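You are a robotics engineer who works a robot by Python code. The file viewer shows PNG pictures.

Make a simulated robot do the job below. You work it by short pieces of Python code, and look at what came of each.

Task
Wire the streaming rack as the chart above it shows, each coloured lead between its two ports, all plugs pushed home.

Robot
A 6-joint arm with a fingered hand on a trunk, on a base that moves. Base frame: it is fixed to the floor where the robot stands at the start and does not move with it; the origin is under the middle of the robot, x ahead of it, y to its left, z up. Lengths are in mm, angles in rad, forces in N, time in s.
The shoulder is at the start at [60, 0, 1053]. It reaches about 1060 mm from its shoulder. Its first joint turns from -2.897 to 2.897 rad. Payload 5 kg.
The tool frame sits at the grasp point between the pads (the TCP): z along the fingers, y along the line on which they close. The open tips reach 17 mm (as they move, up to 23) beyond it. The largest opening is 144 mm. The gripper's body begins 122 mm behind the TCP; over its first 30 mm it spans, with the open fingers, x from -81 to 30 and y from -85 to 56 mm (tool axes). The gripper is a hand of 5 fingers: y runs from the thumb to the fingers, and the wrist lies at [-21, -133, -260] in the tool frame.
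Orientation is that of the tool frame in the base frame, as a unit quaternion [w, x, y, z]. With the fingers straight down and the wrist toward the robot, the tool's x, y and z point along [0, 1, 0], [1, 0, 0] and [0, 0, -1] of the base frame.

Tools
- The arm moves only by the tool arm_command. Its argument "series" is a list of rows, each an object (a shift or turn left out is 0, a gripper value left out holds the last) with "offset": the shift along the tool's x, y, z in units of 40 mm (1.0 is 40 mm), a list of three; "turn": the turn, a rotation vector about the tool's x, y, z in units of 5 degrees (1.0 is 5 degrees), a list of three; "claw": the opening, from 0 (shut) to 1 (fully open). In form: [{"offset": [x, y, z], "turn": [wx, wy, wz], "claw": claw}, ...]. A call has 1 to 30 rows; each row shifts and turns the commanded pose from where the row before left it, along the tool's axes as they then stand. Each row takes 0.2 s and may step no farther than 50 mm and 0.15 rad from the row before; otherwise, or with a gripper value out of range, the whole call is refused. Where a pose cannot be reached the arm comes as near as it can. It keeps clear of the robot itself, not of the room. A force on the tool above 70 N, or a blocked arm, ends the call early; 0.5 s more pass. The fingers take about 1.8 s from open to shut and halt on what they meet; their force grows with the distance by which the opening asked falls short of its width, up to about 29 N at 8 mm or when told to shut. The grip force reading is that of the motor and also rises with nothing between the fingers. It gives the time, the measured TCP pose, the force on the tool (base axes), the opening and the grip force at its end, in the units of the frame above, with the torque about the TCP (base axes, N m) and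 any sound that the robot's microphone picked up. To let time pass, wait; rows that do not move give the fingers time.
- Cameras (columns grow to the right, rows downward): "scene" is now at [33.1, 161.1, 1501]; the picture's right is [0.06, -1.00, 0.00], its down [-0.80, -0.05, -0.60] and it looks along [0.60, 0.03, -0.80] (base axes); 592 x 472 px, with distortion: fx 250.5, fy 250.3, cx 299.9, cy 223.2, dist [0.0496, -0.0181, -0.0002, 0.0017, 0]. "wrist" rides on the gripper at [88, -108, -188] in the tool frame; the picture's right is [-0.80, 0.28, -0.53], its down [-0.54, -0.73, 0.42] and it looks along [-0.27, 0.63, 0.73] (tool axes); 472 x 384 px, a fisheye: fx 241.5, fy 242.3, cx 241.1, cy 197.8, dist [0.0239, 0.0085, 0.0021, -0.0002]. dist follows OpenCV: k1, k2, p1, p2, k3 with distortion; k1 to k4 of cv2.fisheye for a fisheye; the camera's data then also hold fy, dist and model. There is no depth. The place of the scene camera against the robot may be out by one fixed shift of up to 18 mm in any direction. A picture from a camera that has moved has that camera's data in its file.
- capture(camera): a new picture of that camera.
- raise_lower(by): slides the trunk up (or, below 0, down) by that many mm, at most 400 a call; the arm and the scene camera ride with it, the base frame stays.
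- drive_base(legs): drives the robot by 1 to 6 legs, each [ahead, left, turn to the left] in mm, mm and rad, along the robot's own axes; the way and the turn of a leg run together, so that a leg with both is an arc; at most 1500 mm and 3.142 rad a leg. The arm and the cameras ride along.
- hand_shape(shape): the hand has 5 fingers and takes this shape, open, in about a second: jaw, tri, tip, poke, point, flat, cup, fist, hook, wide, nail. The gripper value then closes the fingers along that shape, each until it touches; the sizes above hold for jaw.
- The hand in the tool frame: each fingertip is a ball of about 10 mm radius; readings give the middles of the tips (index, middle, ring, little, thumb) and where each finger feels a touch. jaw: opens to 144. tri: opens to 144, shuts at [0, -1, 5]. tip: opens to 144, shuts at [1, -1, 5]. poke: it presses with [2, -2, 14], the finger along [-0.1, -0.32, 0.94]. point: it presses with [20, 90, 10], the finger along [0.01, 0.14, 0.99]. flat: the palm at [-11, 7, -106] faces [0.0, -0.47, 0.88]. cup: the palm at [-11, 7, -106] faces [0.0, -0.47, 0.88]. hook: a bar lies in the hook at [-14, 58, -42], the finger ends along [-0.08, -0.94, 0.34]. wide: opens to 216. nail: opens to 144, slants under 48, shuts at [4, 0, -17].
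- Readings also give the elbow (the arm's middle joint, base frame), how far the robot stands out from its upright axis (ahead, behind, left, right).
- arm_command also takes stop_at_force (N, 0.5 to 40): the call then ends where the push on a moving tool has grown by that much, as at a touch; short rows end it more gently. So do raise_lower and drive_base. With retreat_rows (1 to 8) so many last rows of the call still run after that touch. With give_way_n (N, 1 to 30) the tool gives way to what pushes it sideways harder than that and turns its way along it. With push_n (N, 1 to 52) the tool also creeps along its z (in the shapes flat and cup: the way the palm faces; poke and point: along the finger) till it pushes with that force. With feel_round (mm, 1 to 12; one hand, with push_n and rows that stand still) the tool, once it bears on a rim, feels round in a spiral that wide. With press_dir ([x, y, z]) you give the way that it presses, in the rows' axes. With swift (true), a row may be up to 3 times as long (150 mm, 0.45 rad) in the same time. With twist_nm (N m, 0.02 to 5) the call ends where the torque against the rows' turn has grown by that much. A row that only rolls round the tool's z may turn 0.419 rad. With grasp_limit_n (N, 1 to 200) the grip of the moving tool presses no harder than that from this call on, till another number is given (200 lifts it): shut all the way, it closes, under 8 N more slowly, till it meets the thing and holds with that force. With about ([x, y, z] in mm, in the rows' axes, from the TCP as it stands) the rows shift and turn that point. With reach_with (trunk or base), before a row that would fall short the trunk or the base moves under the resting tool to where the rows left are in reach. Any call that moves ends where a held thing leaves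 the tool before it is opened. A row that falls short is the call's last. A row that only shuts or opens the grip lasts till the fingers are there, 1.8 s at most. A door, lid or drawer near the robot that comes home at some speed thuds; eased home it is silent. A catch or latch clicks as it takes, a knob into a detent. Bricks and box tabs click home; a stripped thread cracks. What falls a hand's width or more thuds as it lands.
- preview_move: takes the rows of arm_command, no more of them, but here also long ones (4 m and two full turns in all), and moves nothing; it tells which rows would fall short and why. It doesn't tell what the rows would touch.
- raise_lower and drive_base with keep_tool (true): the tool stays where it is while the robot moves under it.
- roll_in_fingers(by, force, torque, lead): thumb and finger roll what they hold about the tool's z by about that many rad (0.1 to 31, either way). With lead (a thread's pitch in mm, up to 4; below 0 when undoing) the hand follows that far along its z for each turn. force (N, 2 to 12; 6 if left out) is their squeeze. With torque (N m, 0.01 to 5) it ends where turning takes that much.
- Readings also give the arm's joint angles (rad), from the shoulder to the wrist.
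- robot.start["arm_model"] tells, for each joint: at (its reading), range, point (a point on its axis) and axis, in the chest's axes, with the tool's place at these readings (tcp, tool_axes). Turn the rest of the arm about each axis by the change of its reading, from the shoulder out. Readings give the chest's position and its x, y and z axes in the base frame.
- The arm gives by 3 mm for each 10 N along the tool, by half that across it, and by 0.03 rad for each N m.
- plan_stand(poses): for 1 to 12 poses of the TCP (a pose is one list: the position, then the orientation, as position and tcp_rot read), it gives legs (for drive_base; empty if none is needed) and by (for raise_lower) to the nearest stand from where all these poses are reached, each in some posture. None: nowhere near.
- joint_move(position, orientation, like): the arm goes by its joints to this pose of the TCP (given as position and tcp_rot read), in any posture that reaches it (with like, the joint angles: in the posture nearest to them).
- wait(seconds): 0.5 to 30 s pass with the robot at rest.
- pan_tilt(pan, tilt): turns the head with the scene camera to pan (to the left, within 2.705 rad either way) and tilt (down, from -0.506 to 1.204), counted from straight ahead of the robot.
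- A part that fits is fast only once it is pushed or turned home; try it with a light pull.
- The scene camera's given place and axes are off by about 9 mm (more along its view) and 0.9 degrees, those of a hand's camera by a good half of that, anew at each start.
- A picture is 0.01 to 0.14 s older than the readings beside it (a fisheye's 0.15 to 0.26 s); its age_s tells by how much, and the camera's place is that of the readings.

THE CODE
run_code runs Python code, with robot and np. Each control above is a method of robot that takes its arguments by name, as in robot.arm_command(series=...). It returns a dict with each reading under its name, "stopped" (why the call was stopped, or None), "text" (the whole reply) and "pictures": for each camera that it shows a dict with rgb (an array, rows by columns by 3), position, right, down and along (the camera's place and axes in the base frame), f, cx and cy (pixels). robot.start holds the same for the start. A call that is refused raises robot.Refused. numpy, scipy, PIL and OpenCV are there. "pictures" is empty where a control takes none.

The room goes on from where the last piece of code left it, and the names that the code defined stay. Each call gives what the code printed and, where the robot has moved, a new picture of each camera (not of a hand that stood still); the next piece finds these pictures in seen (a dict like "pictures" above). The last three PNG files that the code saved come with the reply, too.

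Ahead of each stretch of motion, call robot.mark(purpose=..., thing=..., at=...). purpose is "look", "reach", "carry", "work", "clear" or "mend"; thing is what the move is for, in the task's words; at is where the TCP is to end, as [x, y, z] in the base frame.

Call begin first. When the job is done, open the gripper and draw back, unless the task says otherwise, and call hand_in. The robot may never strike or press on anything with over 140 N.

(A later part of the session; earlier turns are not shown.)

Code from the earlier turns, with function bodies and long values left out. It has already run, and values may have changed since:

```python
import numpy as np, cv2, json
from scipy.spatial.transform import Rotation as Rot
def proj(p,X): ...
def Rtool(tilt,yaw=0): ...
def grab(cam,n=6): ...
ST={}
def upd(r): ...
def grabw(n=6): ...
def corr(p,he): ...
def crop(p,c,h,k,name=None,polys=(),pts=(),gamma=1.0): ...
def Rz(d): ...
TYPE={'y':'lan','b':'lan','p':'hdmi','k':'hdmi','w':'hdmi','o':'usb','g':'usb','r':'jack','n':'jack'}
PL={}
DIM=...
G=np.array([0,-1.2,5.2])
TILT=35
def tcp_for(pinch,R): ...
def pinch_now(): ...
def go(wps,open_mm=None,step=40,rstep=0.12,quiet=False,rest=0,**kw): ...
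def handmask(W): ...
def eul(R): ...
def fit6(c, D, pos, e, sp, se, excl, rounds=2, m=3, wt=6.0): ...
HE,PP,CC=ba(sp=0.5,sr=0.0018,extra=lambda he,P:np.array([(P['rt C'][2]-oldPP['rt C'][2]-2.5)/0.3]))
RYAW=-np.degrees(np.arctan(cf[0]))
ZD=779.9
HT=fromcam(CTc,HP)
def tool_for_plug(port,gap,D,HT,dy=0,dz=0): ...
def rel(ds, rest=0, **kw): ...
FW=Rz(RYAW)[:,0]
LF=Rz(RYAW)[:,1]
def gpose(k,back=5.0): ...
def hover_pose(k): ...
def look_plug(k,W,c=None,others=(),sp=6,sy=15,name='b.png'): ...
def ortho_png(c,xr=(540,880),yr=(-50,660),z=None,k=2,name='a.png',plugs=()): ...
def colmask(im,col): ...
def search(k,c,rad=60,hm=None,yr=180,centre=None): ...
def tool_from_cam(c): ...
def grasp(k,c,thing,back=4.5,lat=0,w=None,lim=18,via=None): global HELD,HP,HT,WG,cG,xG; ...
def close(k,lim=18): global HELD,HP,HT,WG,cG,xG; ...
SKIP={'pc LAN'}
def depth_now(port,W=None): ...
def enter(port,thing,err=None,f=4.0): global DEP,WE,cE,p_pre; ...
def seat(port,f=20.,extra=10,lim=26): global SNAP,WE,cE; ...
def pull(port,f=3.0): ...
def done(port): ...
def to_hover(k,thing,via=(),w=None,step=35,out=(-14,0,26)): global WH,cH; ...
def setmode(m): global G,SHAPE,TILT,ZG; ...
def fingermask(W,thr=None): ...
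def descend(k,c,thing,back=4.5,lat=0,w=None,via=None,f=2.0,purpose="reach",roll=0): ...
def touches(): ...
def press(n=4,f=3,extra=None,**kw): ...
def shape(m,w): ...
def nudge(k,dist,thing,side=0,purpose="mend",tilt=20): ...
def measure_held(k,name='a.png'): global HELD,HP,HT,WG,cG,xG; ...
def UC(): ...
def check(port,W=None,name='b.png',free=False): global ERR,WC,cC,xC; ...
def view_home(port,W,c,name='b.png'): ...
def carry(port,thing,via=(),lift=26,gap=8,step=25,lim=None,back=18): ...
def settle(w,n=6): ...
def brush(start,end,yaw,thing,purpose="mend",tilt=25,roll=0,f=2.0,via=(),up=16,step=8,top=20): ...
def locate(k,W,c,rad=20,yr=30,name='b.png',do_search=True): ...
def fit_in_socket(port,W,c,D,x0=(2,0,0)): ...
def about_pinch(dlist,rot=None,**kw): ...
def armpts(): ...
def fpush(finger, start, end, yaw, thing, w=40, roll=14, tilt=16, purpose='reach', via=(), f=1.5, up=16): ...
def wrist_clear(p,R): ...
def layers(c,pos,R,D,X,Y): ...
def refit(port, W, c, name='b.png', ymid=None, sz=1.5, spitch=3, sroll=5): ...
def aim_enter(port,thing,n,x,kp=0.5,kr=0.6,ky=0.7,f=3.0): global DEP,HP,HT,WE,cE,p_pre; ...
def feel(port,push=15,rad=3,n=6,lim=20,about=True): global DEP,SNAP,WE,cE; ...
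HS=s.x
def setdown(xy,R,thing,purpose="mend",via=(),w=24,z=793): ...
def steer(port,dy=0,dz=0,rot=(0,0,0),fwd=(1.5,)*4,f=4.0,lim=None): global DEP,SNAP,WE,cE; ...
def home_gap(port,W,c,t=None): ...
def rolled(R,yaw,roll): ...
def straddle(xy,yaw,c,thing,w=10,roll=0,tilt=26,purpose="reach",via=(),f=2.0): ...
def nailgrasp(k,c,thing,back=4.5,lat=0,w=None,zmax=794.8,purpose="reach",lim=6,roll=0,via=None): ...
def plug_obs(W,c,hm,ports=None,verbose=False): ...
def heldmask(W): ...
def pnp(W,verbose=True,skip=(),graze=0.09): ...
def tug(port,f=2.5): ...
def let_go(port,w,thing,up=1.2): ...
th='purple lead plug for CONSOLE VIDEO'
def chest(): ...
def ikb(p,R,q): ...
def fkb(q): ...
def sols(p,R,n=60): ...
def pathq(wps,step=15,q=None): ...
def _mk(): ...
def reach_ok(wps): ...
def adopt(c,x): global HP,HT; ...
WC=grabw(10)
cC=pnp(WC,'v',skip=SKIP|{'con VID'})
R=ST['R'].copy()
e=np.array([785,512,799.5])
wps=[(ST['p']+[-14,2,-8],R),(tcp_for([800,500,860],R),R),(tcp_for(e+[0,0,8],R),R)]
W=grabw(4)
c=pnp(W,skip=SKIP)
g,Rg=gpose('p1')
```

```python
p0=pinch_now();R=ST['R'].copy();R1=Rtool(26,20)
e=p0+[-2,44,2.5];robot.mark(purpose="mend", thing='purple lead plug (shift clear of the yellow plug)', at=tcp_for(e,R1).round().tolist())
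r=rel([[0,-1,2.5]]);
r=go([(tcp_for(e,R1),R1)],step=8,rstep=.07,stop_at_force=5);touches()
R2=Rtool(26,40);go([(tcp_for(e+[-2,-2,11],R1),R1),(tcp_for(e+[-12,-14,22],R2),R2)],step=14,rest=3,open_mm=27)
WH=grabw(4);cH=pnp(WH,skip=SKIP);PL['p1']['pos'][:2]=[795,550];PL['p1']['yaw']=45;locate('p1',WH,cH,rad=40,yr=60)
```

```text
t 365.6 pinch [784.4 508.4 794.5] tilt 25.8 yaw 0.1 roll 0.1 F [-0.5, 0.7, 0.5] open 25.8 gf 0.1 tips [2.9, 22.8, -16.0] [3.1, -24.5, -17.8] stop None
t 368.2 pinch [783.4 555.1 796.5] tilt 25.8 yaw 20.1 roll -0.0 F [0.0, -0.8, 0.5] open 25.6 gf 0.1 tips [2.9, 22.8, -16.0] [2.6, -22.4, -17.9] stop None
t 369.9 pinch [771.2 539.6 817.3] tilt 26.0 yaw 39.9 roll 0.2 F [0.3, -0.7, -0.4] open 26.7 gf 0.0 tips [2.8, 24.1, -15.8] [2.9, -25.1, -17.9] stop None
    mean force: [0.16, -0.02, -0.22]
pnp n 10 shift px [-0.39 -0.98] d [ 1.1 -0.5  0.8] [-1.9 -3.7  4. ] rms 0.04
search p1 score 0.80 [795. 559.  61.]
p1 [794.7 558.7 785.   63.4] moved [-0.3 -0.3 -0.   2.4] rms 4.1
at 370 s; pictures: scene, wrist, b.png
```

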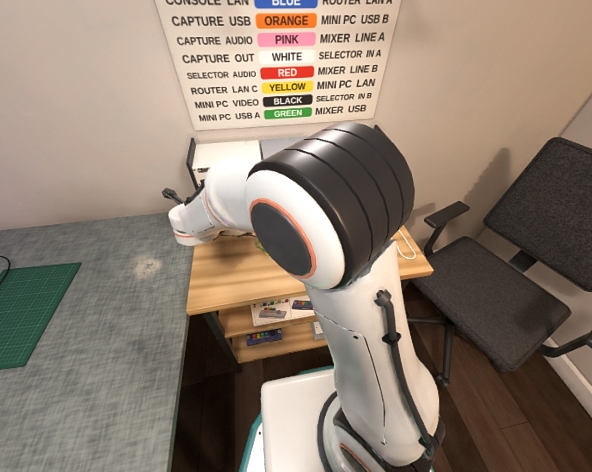

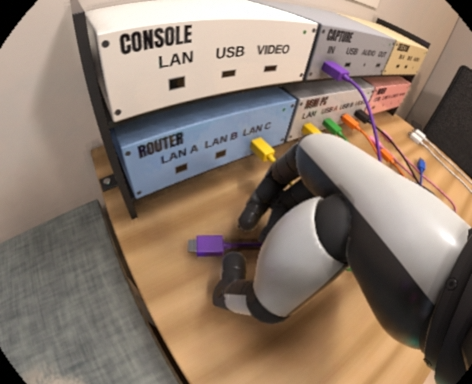

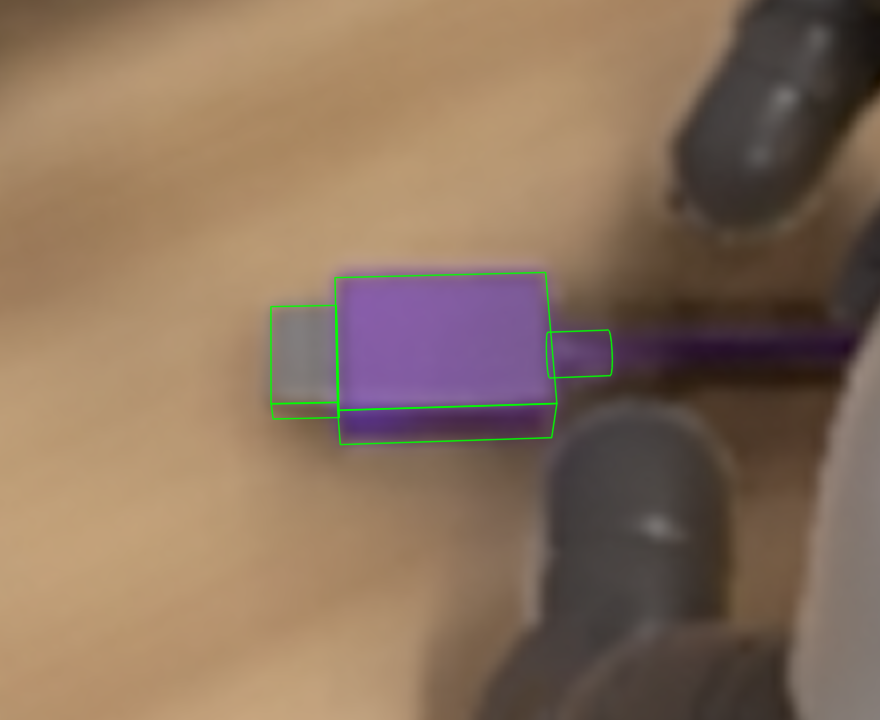

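```python
def hts():
    t=ST['r'].get('touch') or [None]*5;c_,s_=np.cos(np.radians(TILT)),np.sin(np.radians(TILT))
    return [None if t[i] is None else round(-t[i][2]*c_+t[i][0]*s_,1) for i in (0,4)]
ok=nailgrasp('p1',cH,th,back=4.5,w=27,roll=2);print(hts())
if ok and 12<ST['r']['opening']<19 and abs(HT[0][1])<3:
    p,R=tool_for_plug('con VID',18,DIM['hdmi'],HT)
    Rm=Rot.from_rotvec(Rot.from_matrix(ST['R']@R.T).as_rotvec()*.35).as_matrix()@R
    carry('con VID',th,via=[(p+[-45,40,-45],Rm)],lift=26,gap=18,lim=6,back=14,step=30);touches();print(hts())
    n,x=refit('con VID',WC,cC,name='a.png',sz=3,spitch=2,sroll=3)
```

```text
ik err 0.0 margins [2.25 1.72 0.52 1.44 2.16 0.67] end [-0.48  0.34  0.    2.03 -1.42  0.32  2.26]
t 373.1 pinch [793.  555.3 792.3] tilt 25.8 yaw 63.4 roll -2.0 F [0.8, -0.3, 3.0] open 26.7 gf 0.1 tips [2.8, 24.1, -15.8] [2.9, -25.1, -17.9] stop stopped in row 13: the force on the tool changed by as much as was asked; the commanded pose now lies on the row's line, as far along as the tool got
    touch: [[-3.8, 18.1, -7.2], -, -, -, -]
    stopped in row 13: the force on the tool changed by as much as was asked; the commanded pose now lies on the row's line, as far along as the tool got
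aim [792.7 554.7 791.5]
   index [808.3 545.8 779.6]
t 375.5 pinch [792.7 554.5 790.7] tilt 25.8 yaw 63.4 roll -1.9 F [1.0, -0.2, 4.0] open 15.2 gf 6.0 tips [5.4, 16.1, -16.2] [3.3, -21.1, -17.7] stop None
    mean force: [-0.1, -0.37, 3.49]
    torque: [-0.06, -0.03, 0.02]
    touch: [[1.7, 12.5, -13.0], -, -, -, [3.6, -10.8, -16.6]]
   index [804.3 549.4 785.8]
   thumb [783.7 559.9 790.7]
pnp n 8 shift px [-0.34 -0.58] d [ 1.3 -0.1  0.8] [-0.5 -1.1 -1.1] rms 0.06
held [793.6 559.6 785.   66.6  -0.   -0. ] rms 4.3 in tool [ 5.  -2.  -9.8] yaw vs hand 3.2
[np.float64(12.4), np.float64(16.5)]
ik err 0.0 margins [2.25 1.63 0.54 1.6  1.27 0.83] end [-0.56  0.43  0.    1.51 -1.23  1.59  2.09]
t 378.9 pinch [822.5 457.1 931.7] tilt 25.7 yaw -2.3 roll -2.1 F [-0.8, 0.1, -0.3] open 15.2 gf 3.2 tips [3.8, 17.4, -16.1] [3.3, -21.1, -17.7] stop None
    mean force: [0.25, 0.04, 0.12]
    touch: [[4.8, 9.1, -16.0], -, -, -, [3.1, -11.4, -16.5]]
pnp n 12 shift px [0.33 0.99] d [-0.2 -1.2 -0.2] [ 0.6 -0.6  0.7] rms 0.39
nose rigid [-17.4   0.2  -2.6] [-0.2  0.   0.1]  refit [-16.9  -0.9  -2.8] [-2.8  0.2  1.7] rms 6.3
   index [824.3 447.6 931. ]
   thumb [823.4 468.2 931.4]
[np.float64(16.5), np.float64(16.2)]
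refit nose [-16.8  -1.5  -4.3] ypr [-2.5  0.8  2.6] centre shift [ 0.7 -0.9 -2. ] rms 6.1 lat 0.3
at 379 s; pictures: scene, wrist, c.png, b.png, a.png
```

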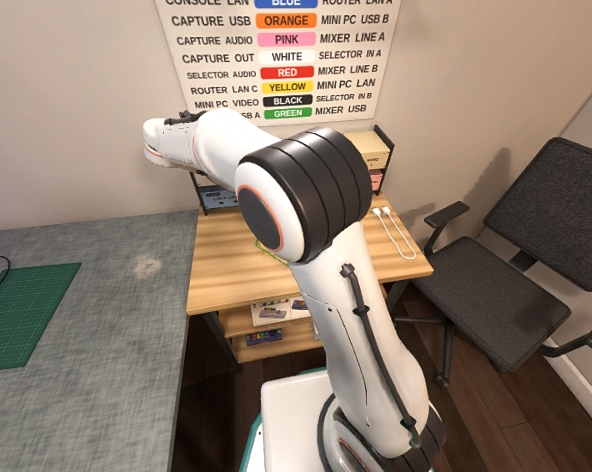

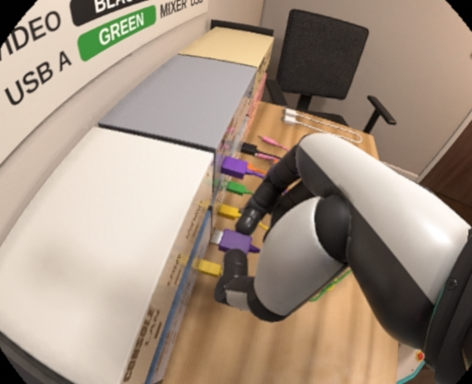

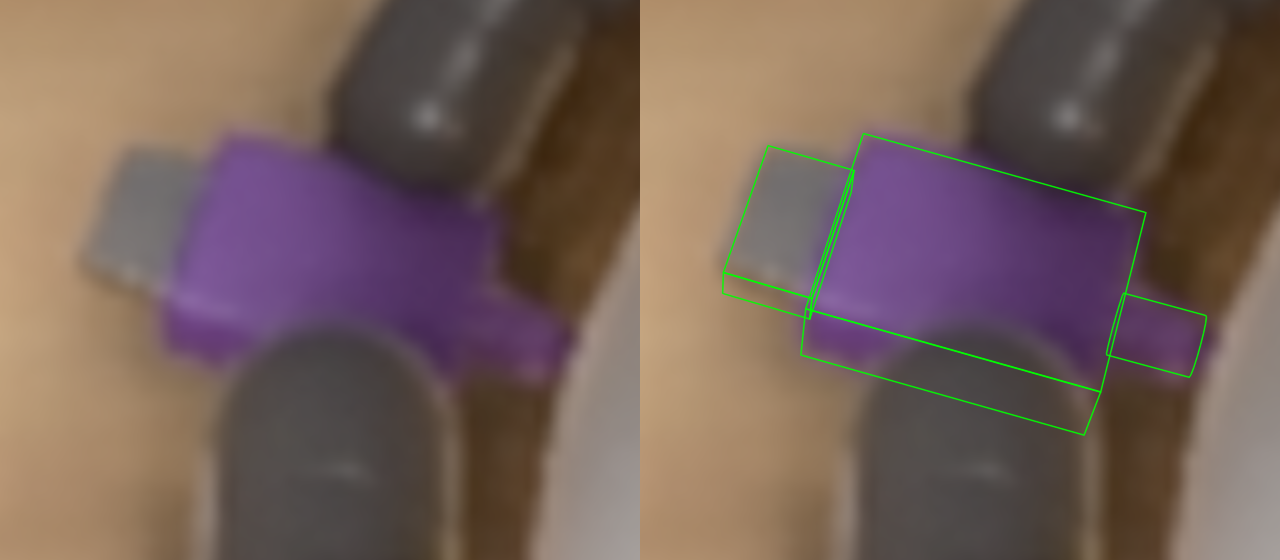

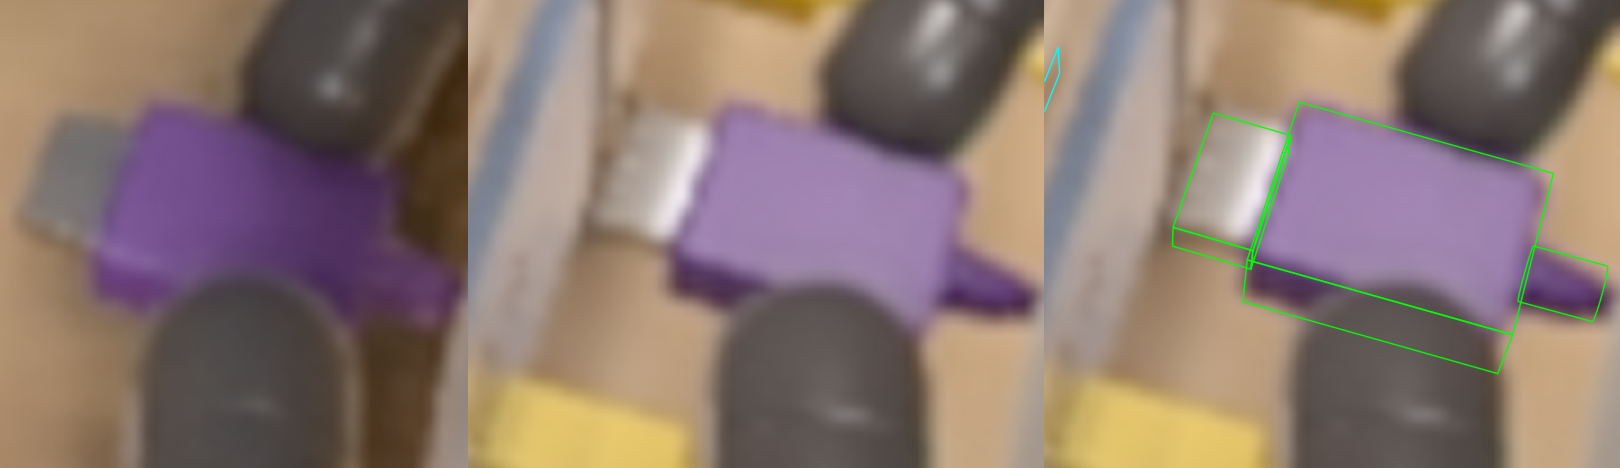

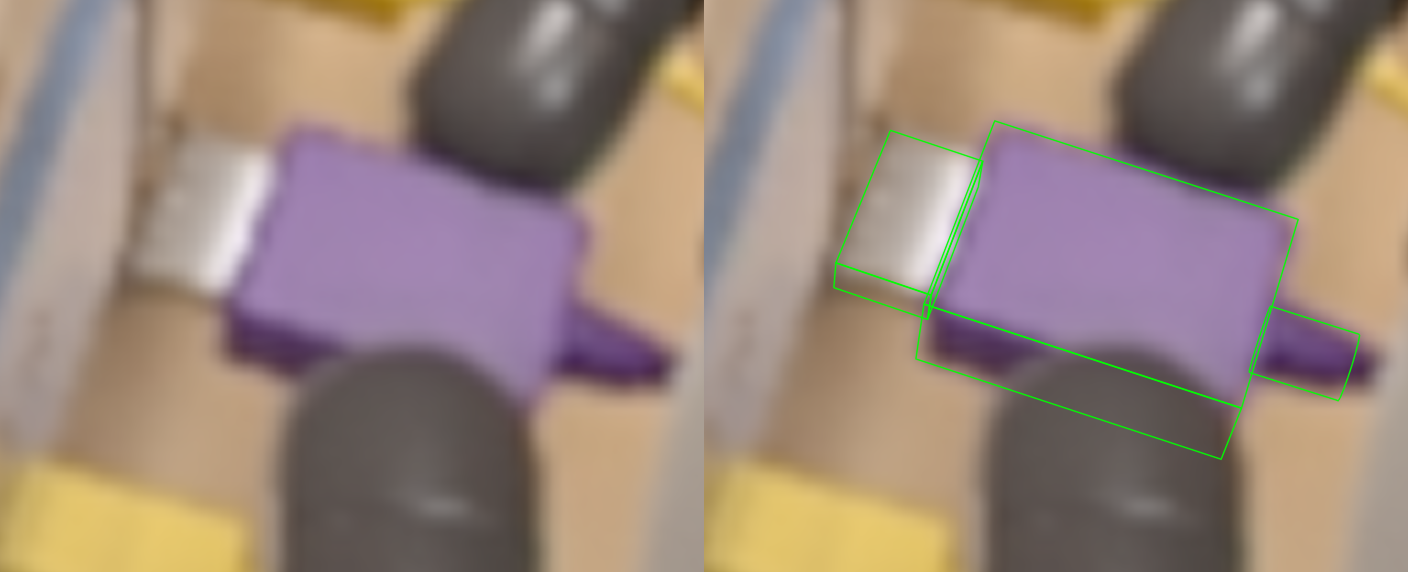

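```python
xa=xC.copy();xa[2]+=0.5;xa[1]+=0.2;adopt(cC,xa);DEP,_,_=depth_now('con VID',WC);print(DEP.round(1))
robot.mark(purpose="work", thing='purple lead plug into CONSOLE VIDEO', at=(ST['p']+FW*25).round().tolist())
steer('con VID',dy=-DEP[1],dz=-DEP[2],rot=(2.4,0,-1.0),fwd=(2,4,3.5,2,1,0.01,0.01,0.01),f=4,lim=7);print(hts())
WC=grabw(8);cC=pnp(WC,'v',skip=SKIP|{'con VID'});check('con VID',WC,name='a.png')
```

```text
[-16.9  -0.7  -2.3]
t 380.7 pinch [835.5 458.3 934.6] tilt 25.9 yaw 0.2 roll -0.9 F [0.1, 0.1, -0.5] open 15.4 gf 2.5 tips [3.8, 17.4, -16.1] [3.3, -21.1, -17.7] stop None
    mean force: [0.19, -0.27, 0.18]
    torque: [0.02, -0.01, -0.01]
    touch: [[3.8, 9.3, -15.9], -, -, -, [3.1, -11.0, -17.4]]
nose [-4.2  1.2  2.6] snap False
[np.float64(16.0), np.float64(17.0)]
   pc UB [-1.81 -2.06] rms 5.9
   pc UA [0.9  1.26] rms 5.1
   cap IN [0.64 1.07] rms 6.3
[('led cap', [-0.5, 2.3], np.float64(0.09)), ('s cap BL', [0.1, 1.7], np.float64(0.13)), ('con LAN', [0.2, 2.1], np.float64(0.17)), ('pc UB', [-1.8, -2.1], None), ('pc UA', [0.9, 1.3], None), ('cap IN', [0.6, 1.1], None)]
pnp n 5 shift px [0.19 1.5 ] d [-0.2 -0.7  0.3] [ 3.6 -1.   0.5] rms 0.5
pnp n 5 shift px [0.19 1.5 ] d [-0.2 -0.7  0.3] [ 3.6 -1.   0.5] rms 0.5
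nose rigid [-4.2  1.2  2.7] [-0.4  0.4  0.4]  refit [-4.3  1.2  2.5] [-0.   0.7  1.4] rms 6.6
at 381 s; pictures: scene, wrist, b.png, a.png
```

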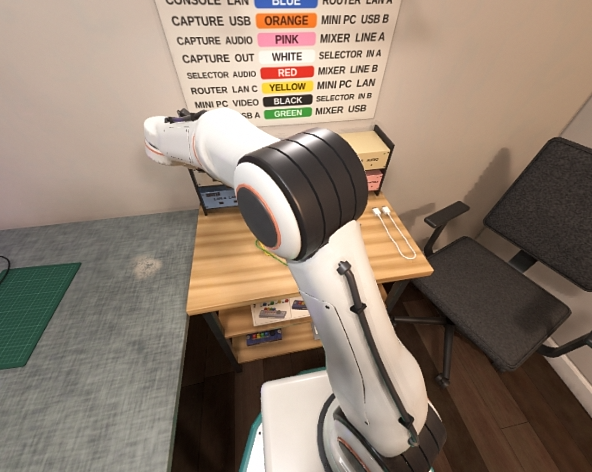

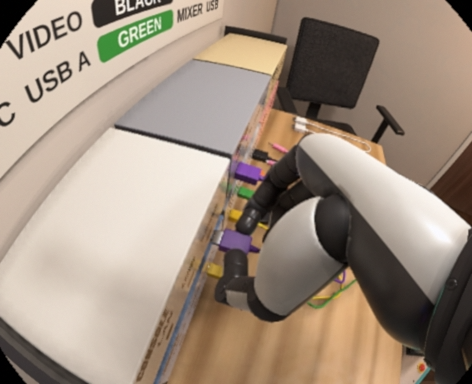

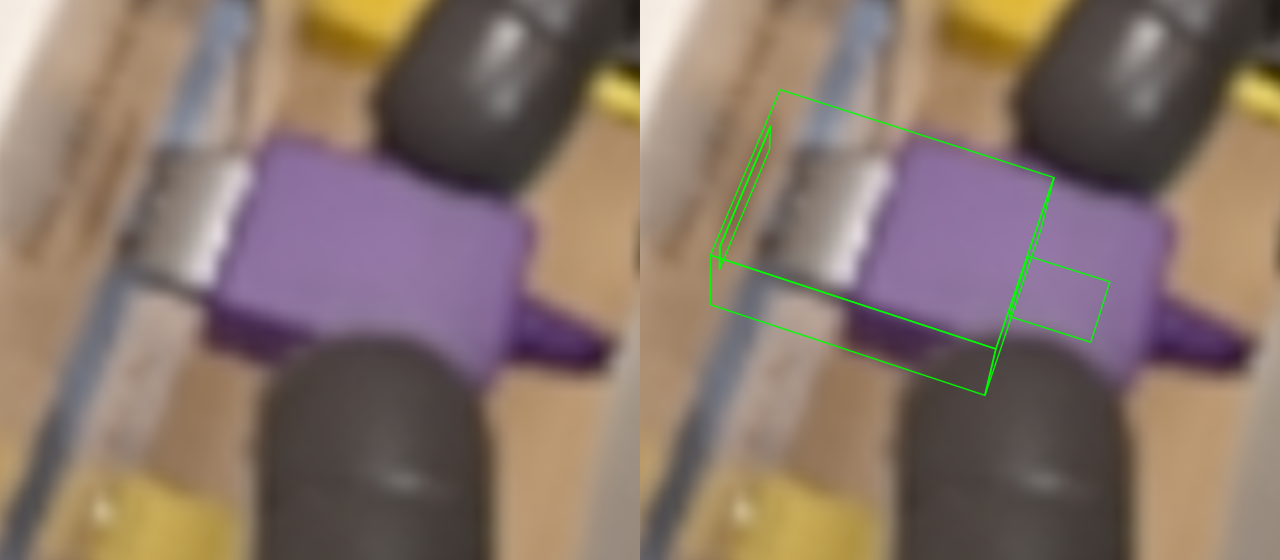

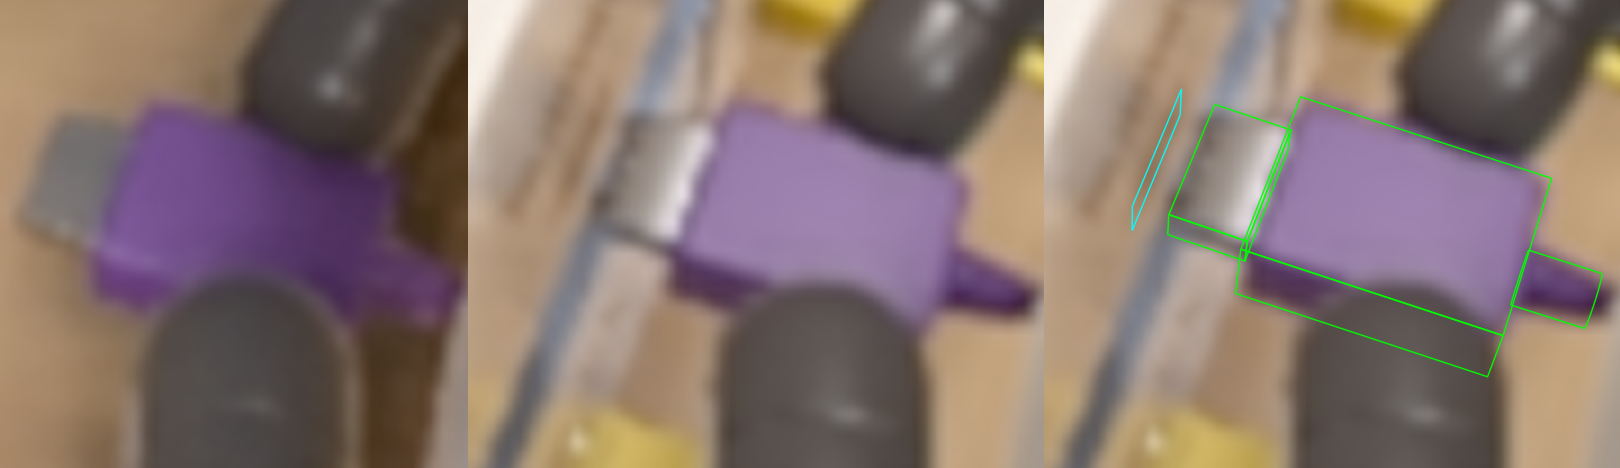

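```python
def nose_read(port):
    D=DIM[TYPE[HELD[0]]];return Rz(RYAW).T@(ST['p']+ST['R']@(HT[0]+HT[1][:,0]*(D['L']/2+D['l']))-PP[port])
print('readings',nose_read('con VID').round(1),'fk cam',(tool_from_cam(corr(WC,HE))[0]-ST['p']).round(1))
steer('con VID',dy=-0.7,dz=-1.2,fwd=(1.0,)+(1.4,)*6,f=3.8,lim=8);print(hts(),'readings',nose_read('con VID').round(1))
```

```text
readings [-4.7  1.3  1.5] fk cam [-0.5  1.2  0.6]
t 382.8 pinch [841.7 455.7 933.6] tilt 25.9 yaw 0.2 roll -0.9 F [-2.0, -0.6, -0.2] open 14.8 gf 7.1 tips [5.3, 16.0, -15.4] [2.5, -19.2, -17.9] stop stopped in row 7: the force on the tool changed by as much as was asked; the commanded pose now lies on the row's line, as far along as the tool got
    torque: [0.01, -0.04, 0.0]
    touch: [[2.8, 7.9, -14.5], -, -, -, [3.1, -12.8, -17.2]]
    stopped in row 7: the force on the tool changed by as much as was asked; the commanded pose now lies on the row's line, as far along as the tool got
nose [ 2.2 -0.  -0.5] snap False
[np.float64(14.3), np.float64(16.8)] readings [ 1.5 -1.4  0.5]
at 383 s; pictures: scene, wrist, b.png
```

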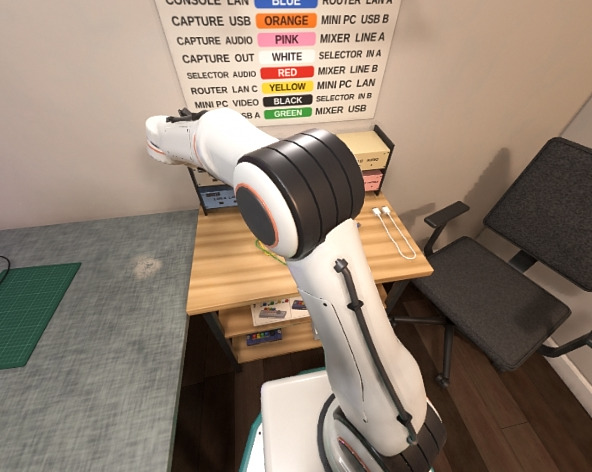

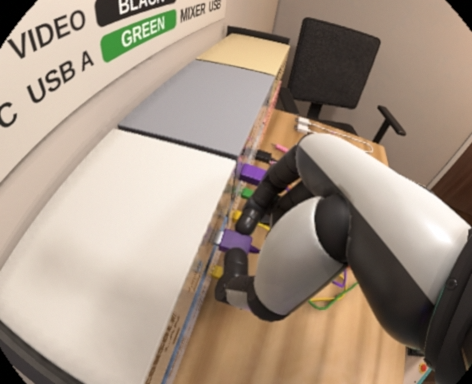

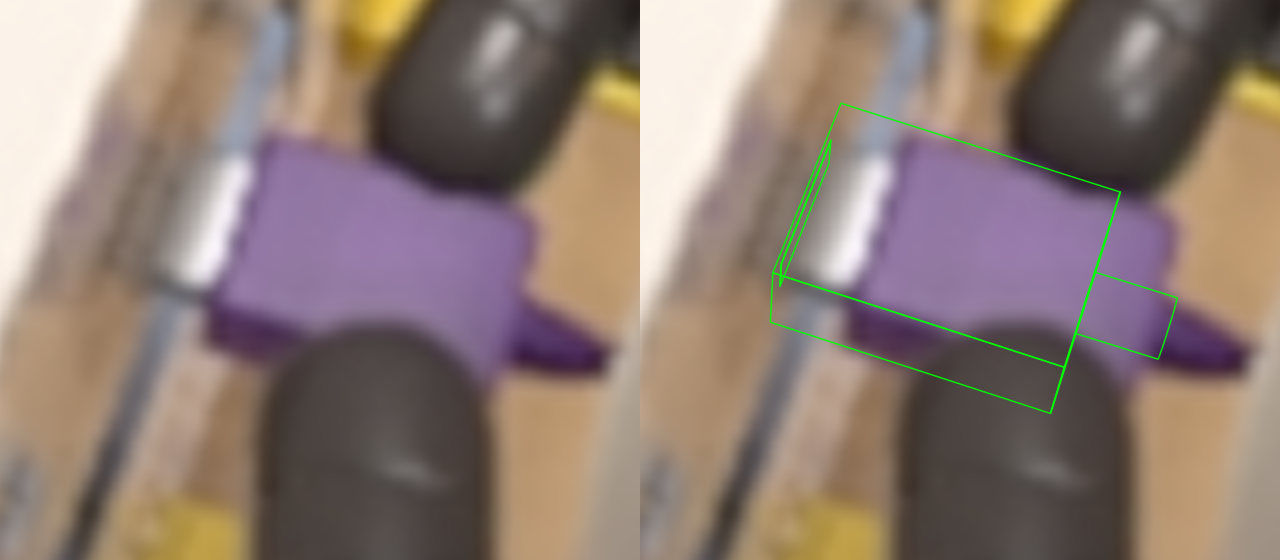

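```python
steer('con VID',fwd=(0.5,)+(1.8,)*8,f=18,lim=22);print(hts())
if SNAP: tug('con VID',f=4)
```

```text
t 384.9 pinch [852.1 456.8 934. ] tilt 26.1 yaw -0.2 roll -1.2 F [-15.6, -0.5, 0.9] open 13.9 gf 22.4 tips [5.6, 15.7, -15.7] [1.2, -19.3, -18.2] stop None
    torque: [0.0, -0.16, 0.01]
    touch: [[1.8, 9.8, -11.6], -, -, -, [-1.1, -11.0, -13.2]]
    heard: snap
nose [12.3  1.6  1.9] snap True
[np.float64(11.2), np.float64(11.4)]
t 386.3 pinch [850.3 457.6 934.3] tilt 25.9 yaw 0.5 roll -1.0 F [0.3, 2.6, 0.8] open 13.3 gf 21.9 tips [4.2, 14.5, -17.1] [3.7, -19.3, -17.9] stop None
    mean force: [0.49, 2.52, 0.69]
    touch: [[0.8, 7.9, -12.2], -, -, -, [1.8, -12.1, -12.2]]
went back 1.7 of 8.3
at 386 s; pictures: scene, wrist, b.png
```

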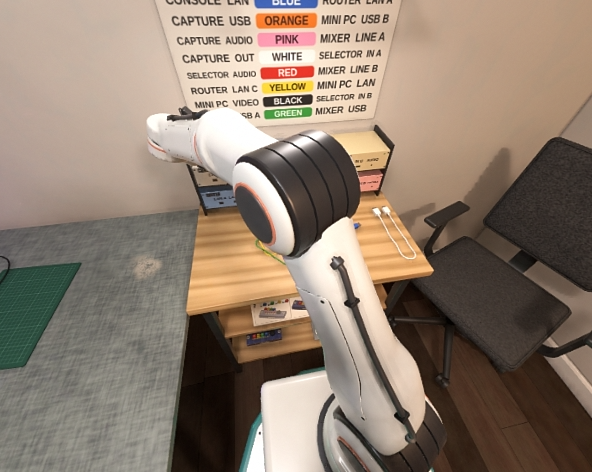

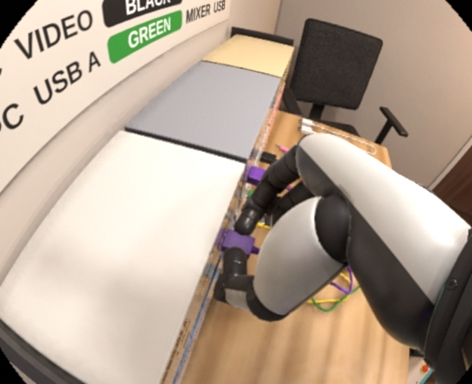

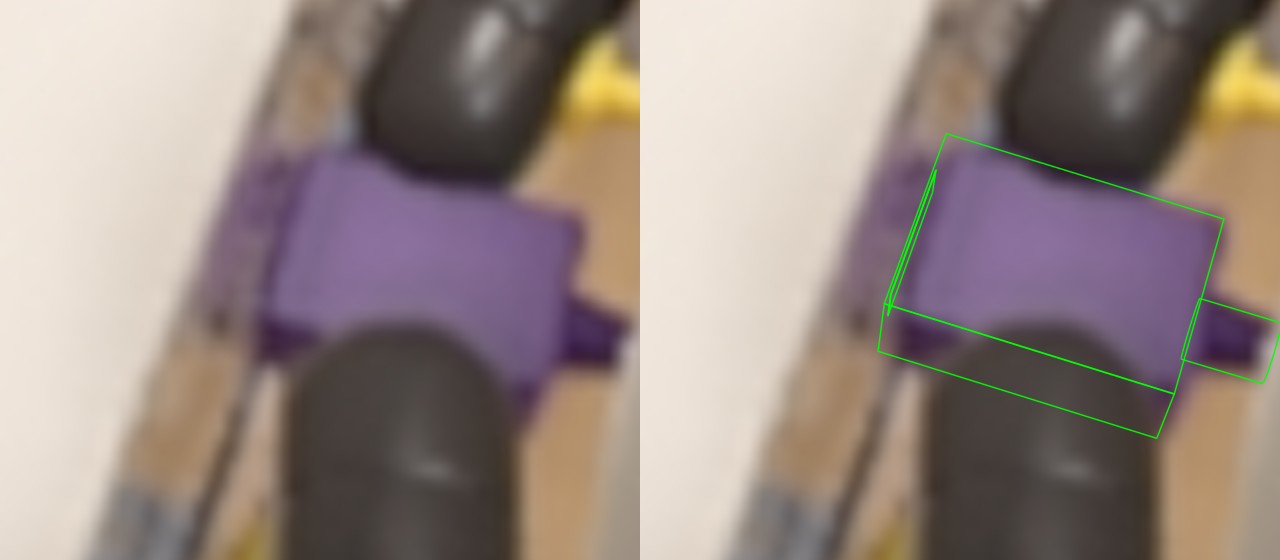

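```python
r=rel([-FW*1.1+LF*0.5],rest=2)
def tug(port,f=2.5):
    F=-np.array(ST['r']['contact_force'])@FW;d=max(F,0)/1.95+f/2.2;n=int(np.ceil(d/2.8))
    a=pinch_now();r=rel([-FW*d/n]*n,rest=2);back=(a-pinch_now())@FW;print('went back %.1f of %.1f'%(back,d));return r['mean force'][0]
if ST['r']['mean force'][0]>0.8: done('con VID');let_go('con VID',25,'purple lead plug in CONSOLE VIDEO',up=0.3)
S=grab('scene',10); cS=corr(S,HS); ortho_png(cS,xr=(530,880),yr=(-60,340),k=3,name='a.png')
```

```text
t 387.1 pinch [849.1 458.7 934.3] tilt 25.9 yaw 0.5 roll -1.0 F [3.0, 0.9, 0.3] open 13.2 gf 21.5 tips [4.2, 14.5, -17.1] [5.3, -20.1, -17.7] stop None
    mean force: [2.66, 1.28, 0.5]
    touch: [[2.4, 7.8, -12.3], -, -, -, [2.8, -12.0, -12.4]]
t 389.0 pinch [847.7 456.5 934.3] tilt 25.9 yaw 0.2 roll -1.3 F [0.0, -0.7, 0.7] open 25.5 gf 0.0 tips [3.6, 22.2, -15.8] [2.5, -24.2, -18.5] stop None
    mean force: [-0.16, -0.07, 0.18]
at 389 s; pictures: scene, wrist, a.png
```

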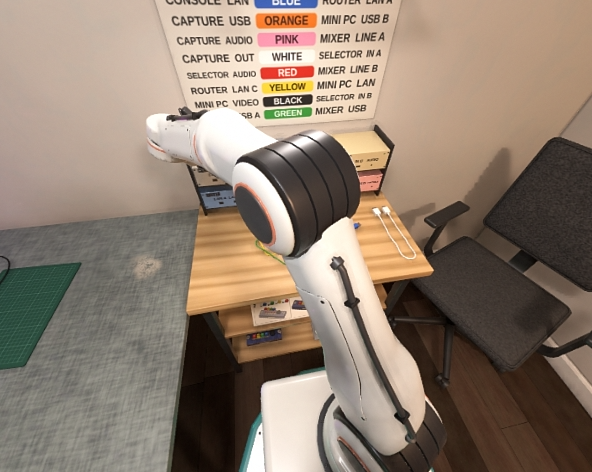

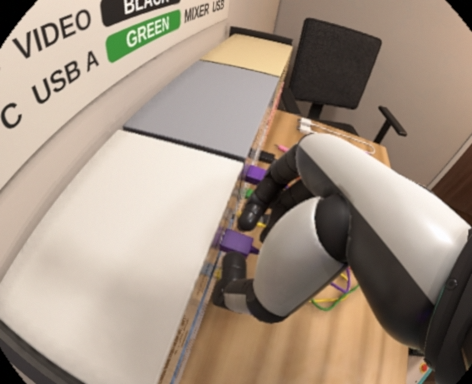

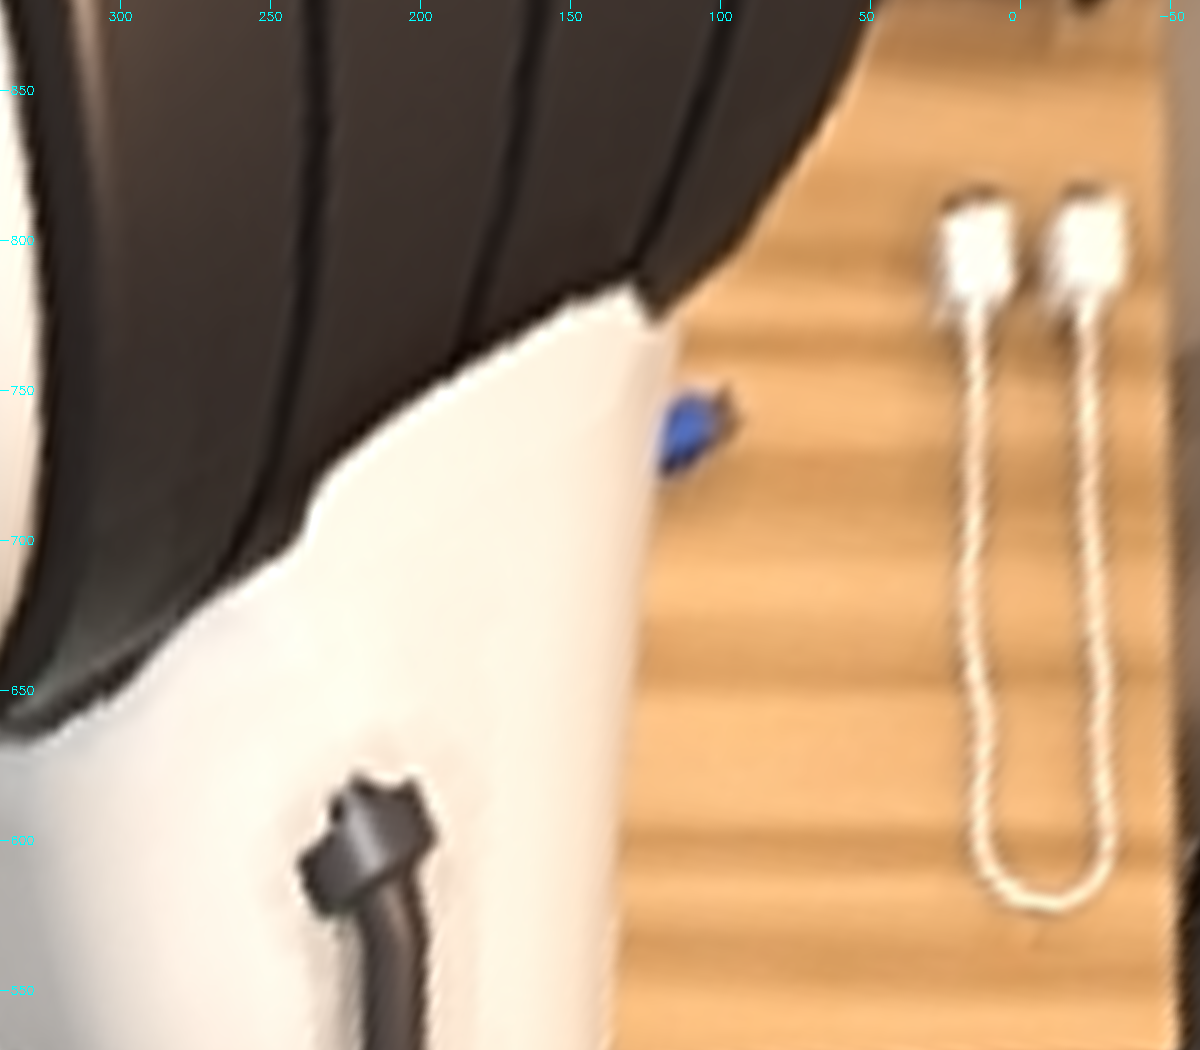

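```python
PL['b1']['pos']=np.array([736,116,ZD+7.3]);PL['b1']['yaw']=-68.
p,Rh=hover_pose('b1');p=p+[0,0,4];print(wrist_clear(p,Rh));R=ST['R'].copy()
Rv=Rtool(26,-35)
wps=[(ST['p']+[-5,0,12],R),(ST['p']+[-45,-15,28],R),(tcp_for([705,290,925],Rv),Rv),(p,Rh)]
print([wrist_clear(*w) for w in wps])
robot.mark(purpose="reach", thing='blue lead plug for ROUTER LAN A', at=p.round().tolist())
if reach_ok(wps):
    go(wps,step=38,rest=3,open_mm=24);WH=grabw(6);cH=pnp(WH,skip=SKIP)
    S=grab('scene',10);cS=corr(S,HS);ortho_png(cS,xr=(530,880),yr=(150,660),k=2.4,name='c.png')
    ortho_png(cH,xr=(560,880),yr=(-50,380),k=3,name='a.png');crop(WH,proj(cH,PL['b1']['pos']).round(),(50,40),10,'b.png',gamma=.8)
```

```text
86
[222, 263, 247, 86]
ik err 0.0 margins [2.32 1.46 0.77 1.6  0.99 0.46] end [-0.05  0.59  0.    1.57 -1.15  1.88  2.54]
t 393.1 pinch [726.6 140.4 819.9] tilt 26.1 yaw -67.7 roll 0.0 F [-0.6, 0.0, 0.2] open 25.4 gf 0.2 tips [4.1, 23.2, -15.6] [3.8, -23.4, -17.8] stop None
    mean force: [0.06, -0.03, -0.22]
pnp: too few
at 393 s; pictures: scene, wrist, c.png, a.png, b.png
```

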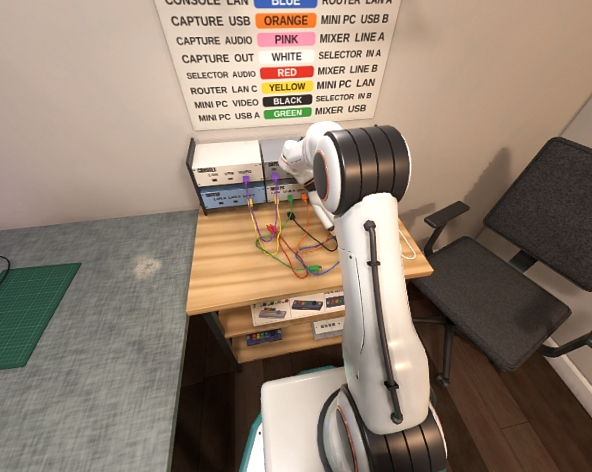

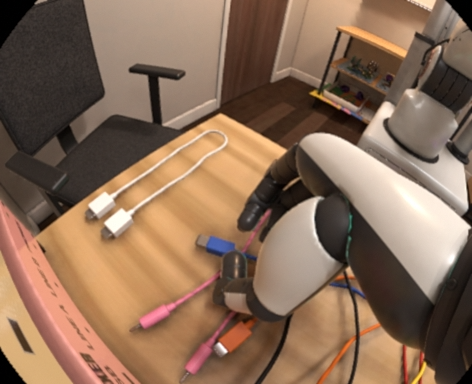

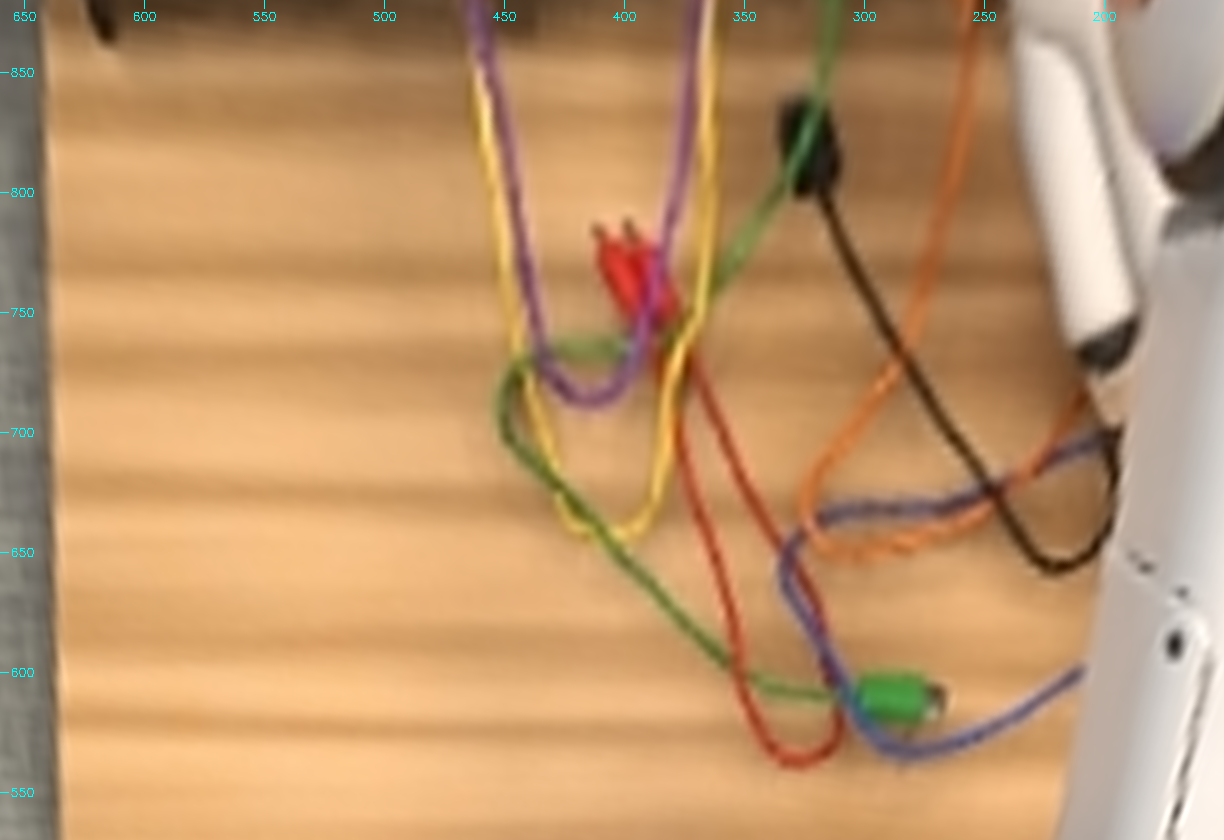

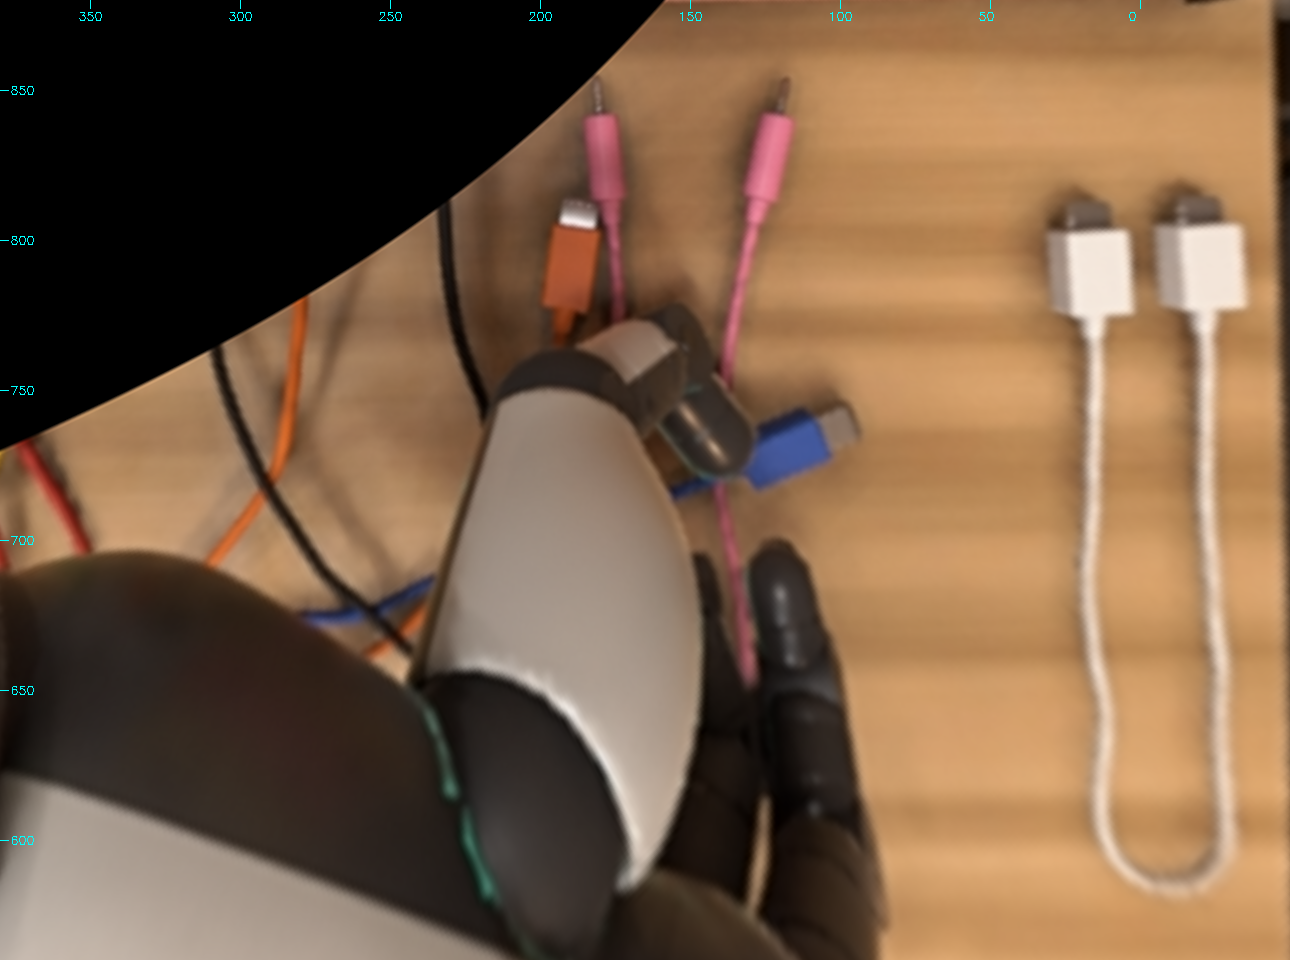

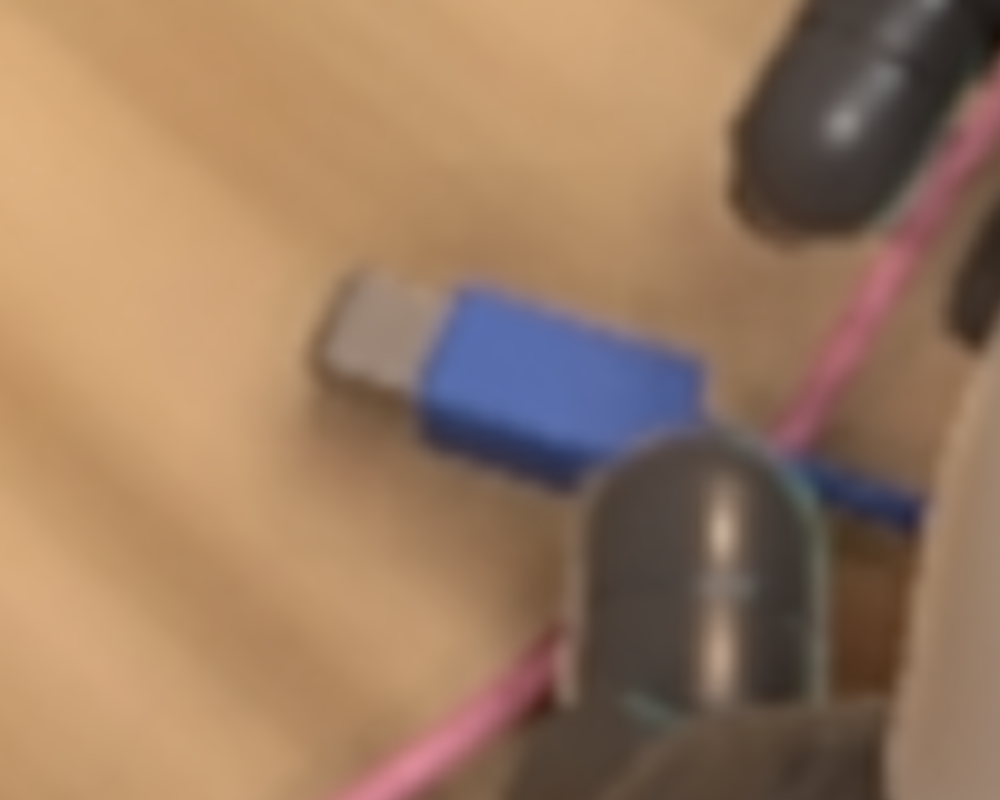

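```python
PL['b1']['pos']=np.array([731,118,ZD+5.75]);PL['b1']['yaw']=-65.
D=DIM['lan']
for roll,z in ((0,5.75),(90,7.3)):
    x,e,_=fit6(cH,D,np.r_[731,118,ZD+z],[-65,0,roll],[5,5,.05],[10,.1,.1],handmask(WH),m=4);print(roll,x.round(1),e)
locate('b1',WH,cH,rad=8,yr=12)
for k,pos,yaw in (('n1',[827,179],4),('n2',[827,123],-11),('o2',[791,189],-7)):
    PL[k]['pos'][:2]=pos;PL[k]['yaw']=yaw
look_plug('o2',WH,cH,others=('n1','n2'),name='a.png');
```

```text
0 [731.2 120.6 785.6 -66.9  -0.    0.1] 4.3225947738694614
90 [733.5 121.9 787.2 -75.6   0.   89.9] 7.921729192480136
search b1 score 0.65 [731. 121. -69.]
b1 [731.2 120.6 785.6 -67. ] moved [ 0.2 -0.4 -0.   2. ] rms 4.3
o2 [791.5 189.8 783.9  -9. ] moved [ 0.5  0.8 -0.  -2. ] rms 4.4
n1 [827.1 178.4 785.2   6.2] moved [ 0.1 -0.6 -0.   2.2] rms 6.5
n2 [827.3 124.  785.2 -12.2] moved [ 0.3  1.   0.  -1.2] rms 4.7
at 393 s; pictures: b.png, a.png
```

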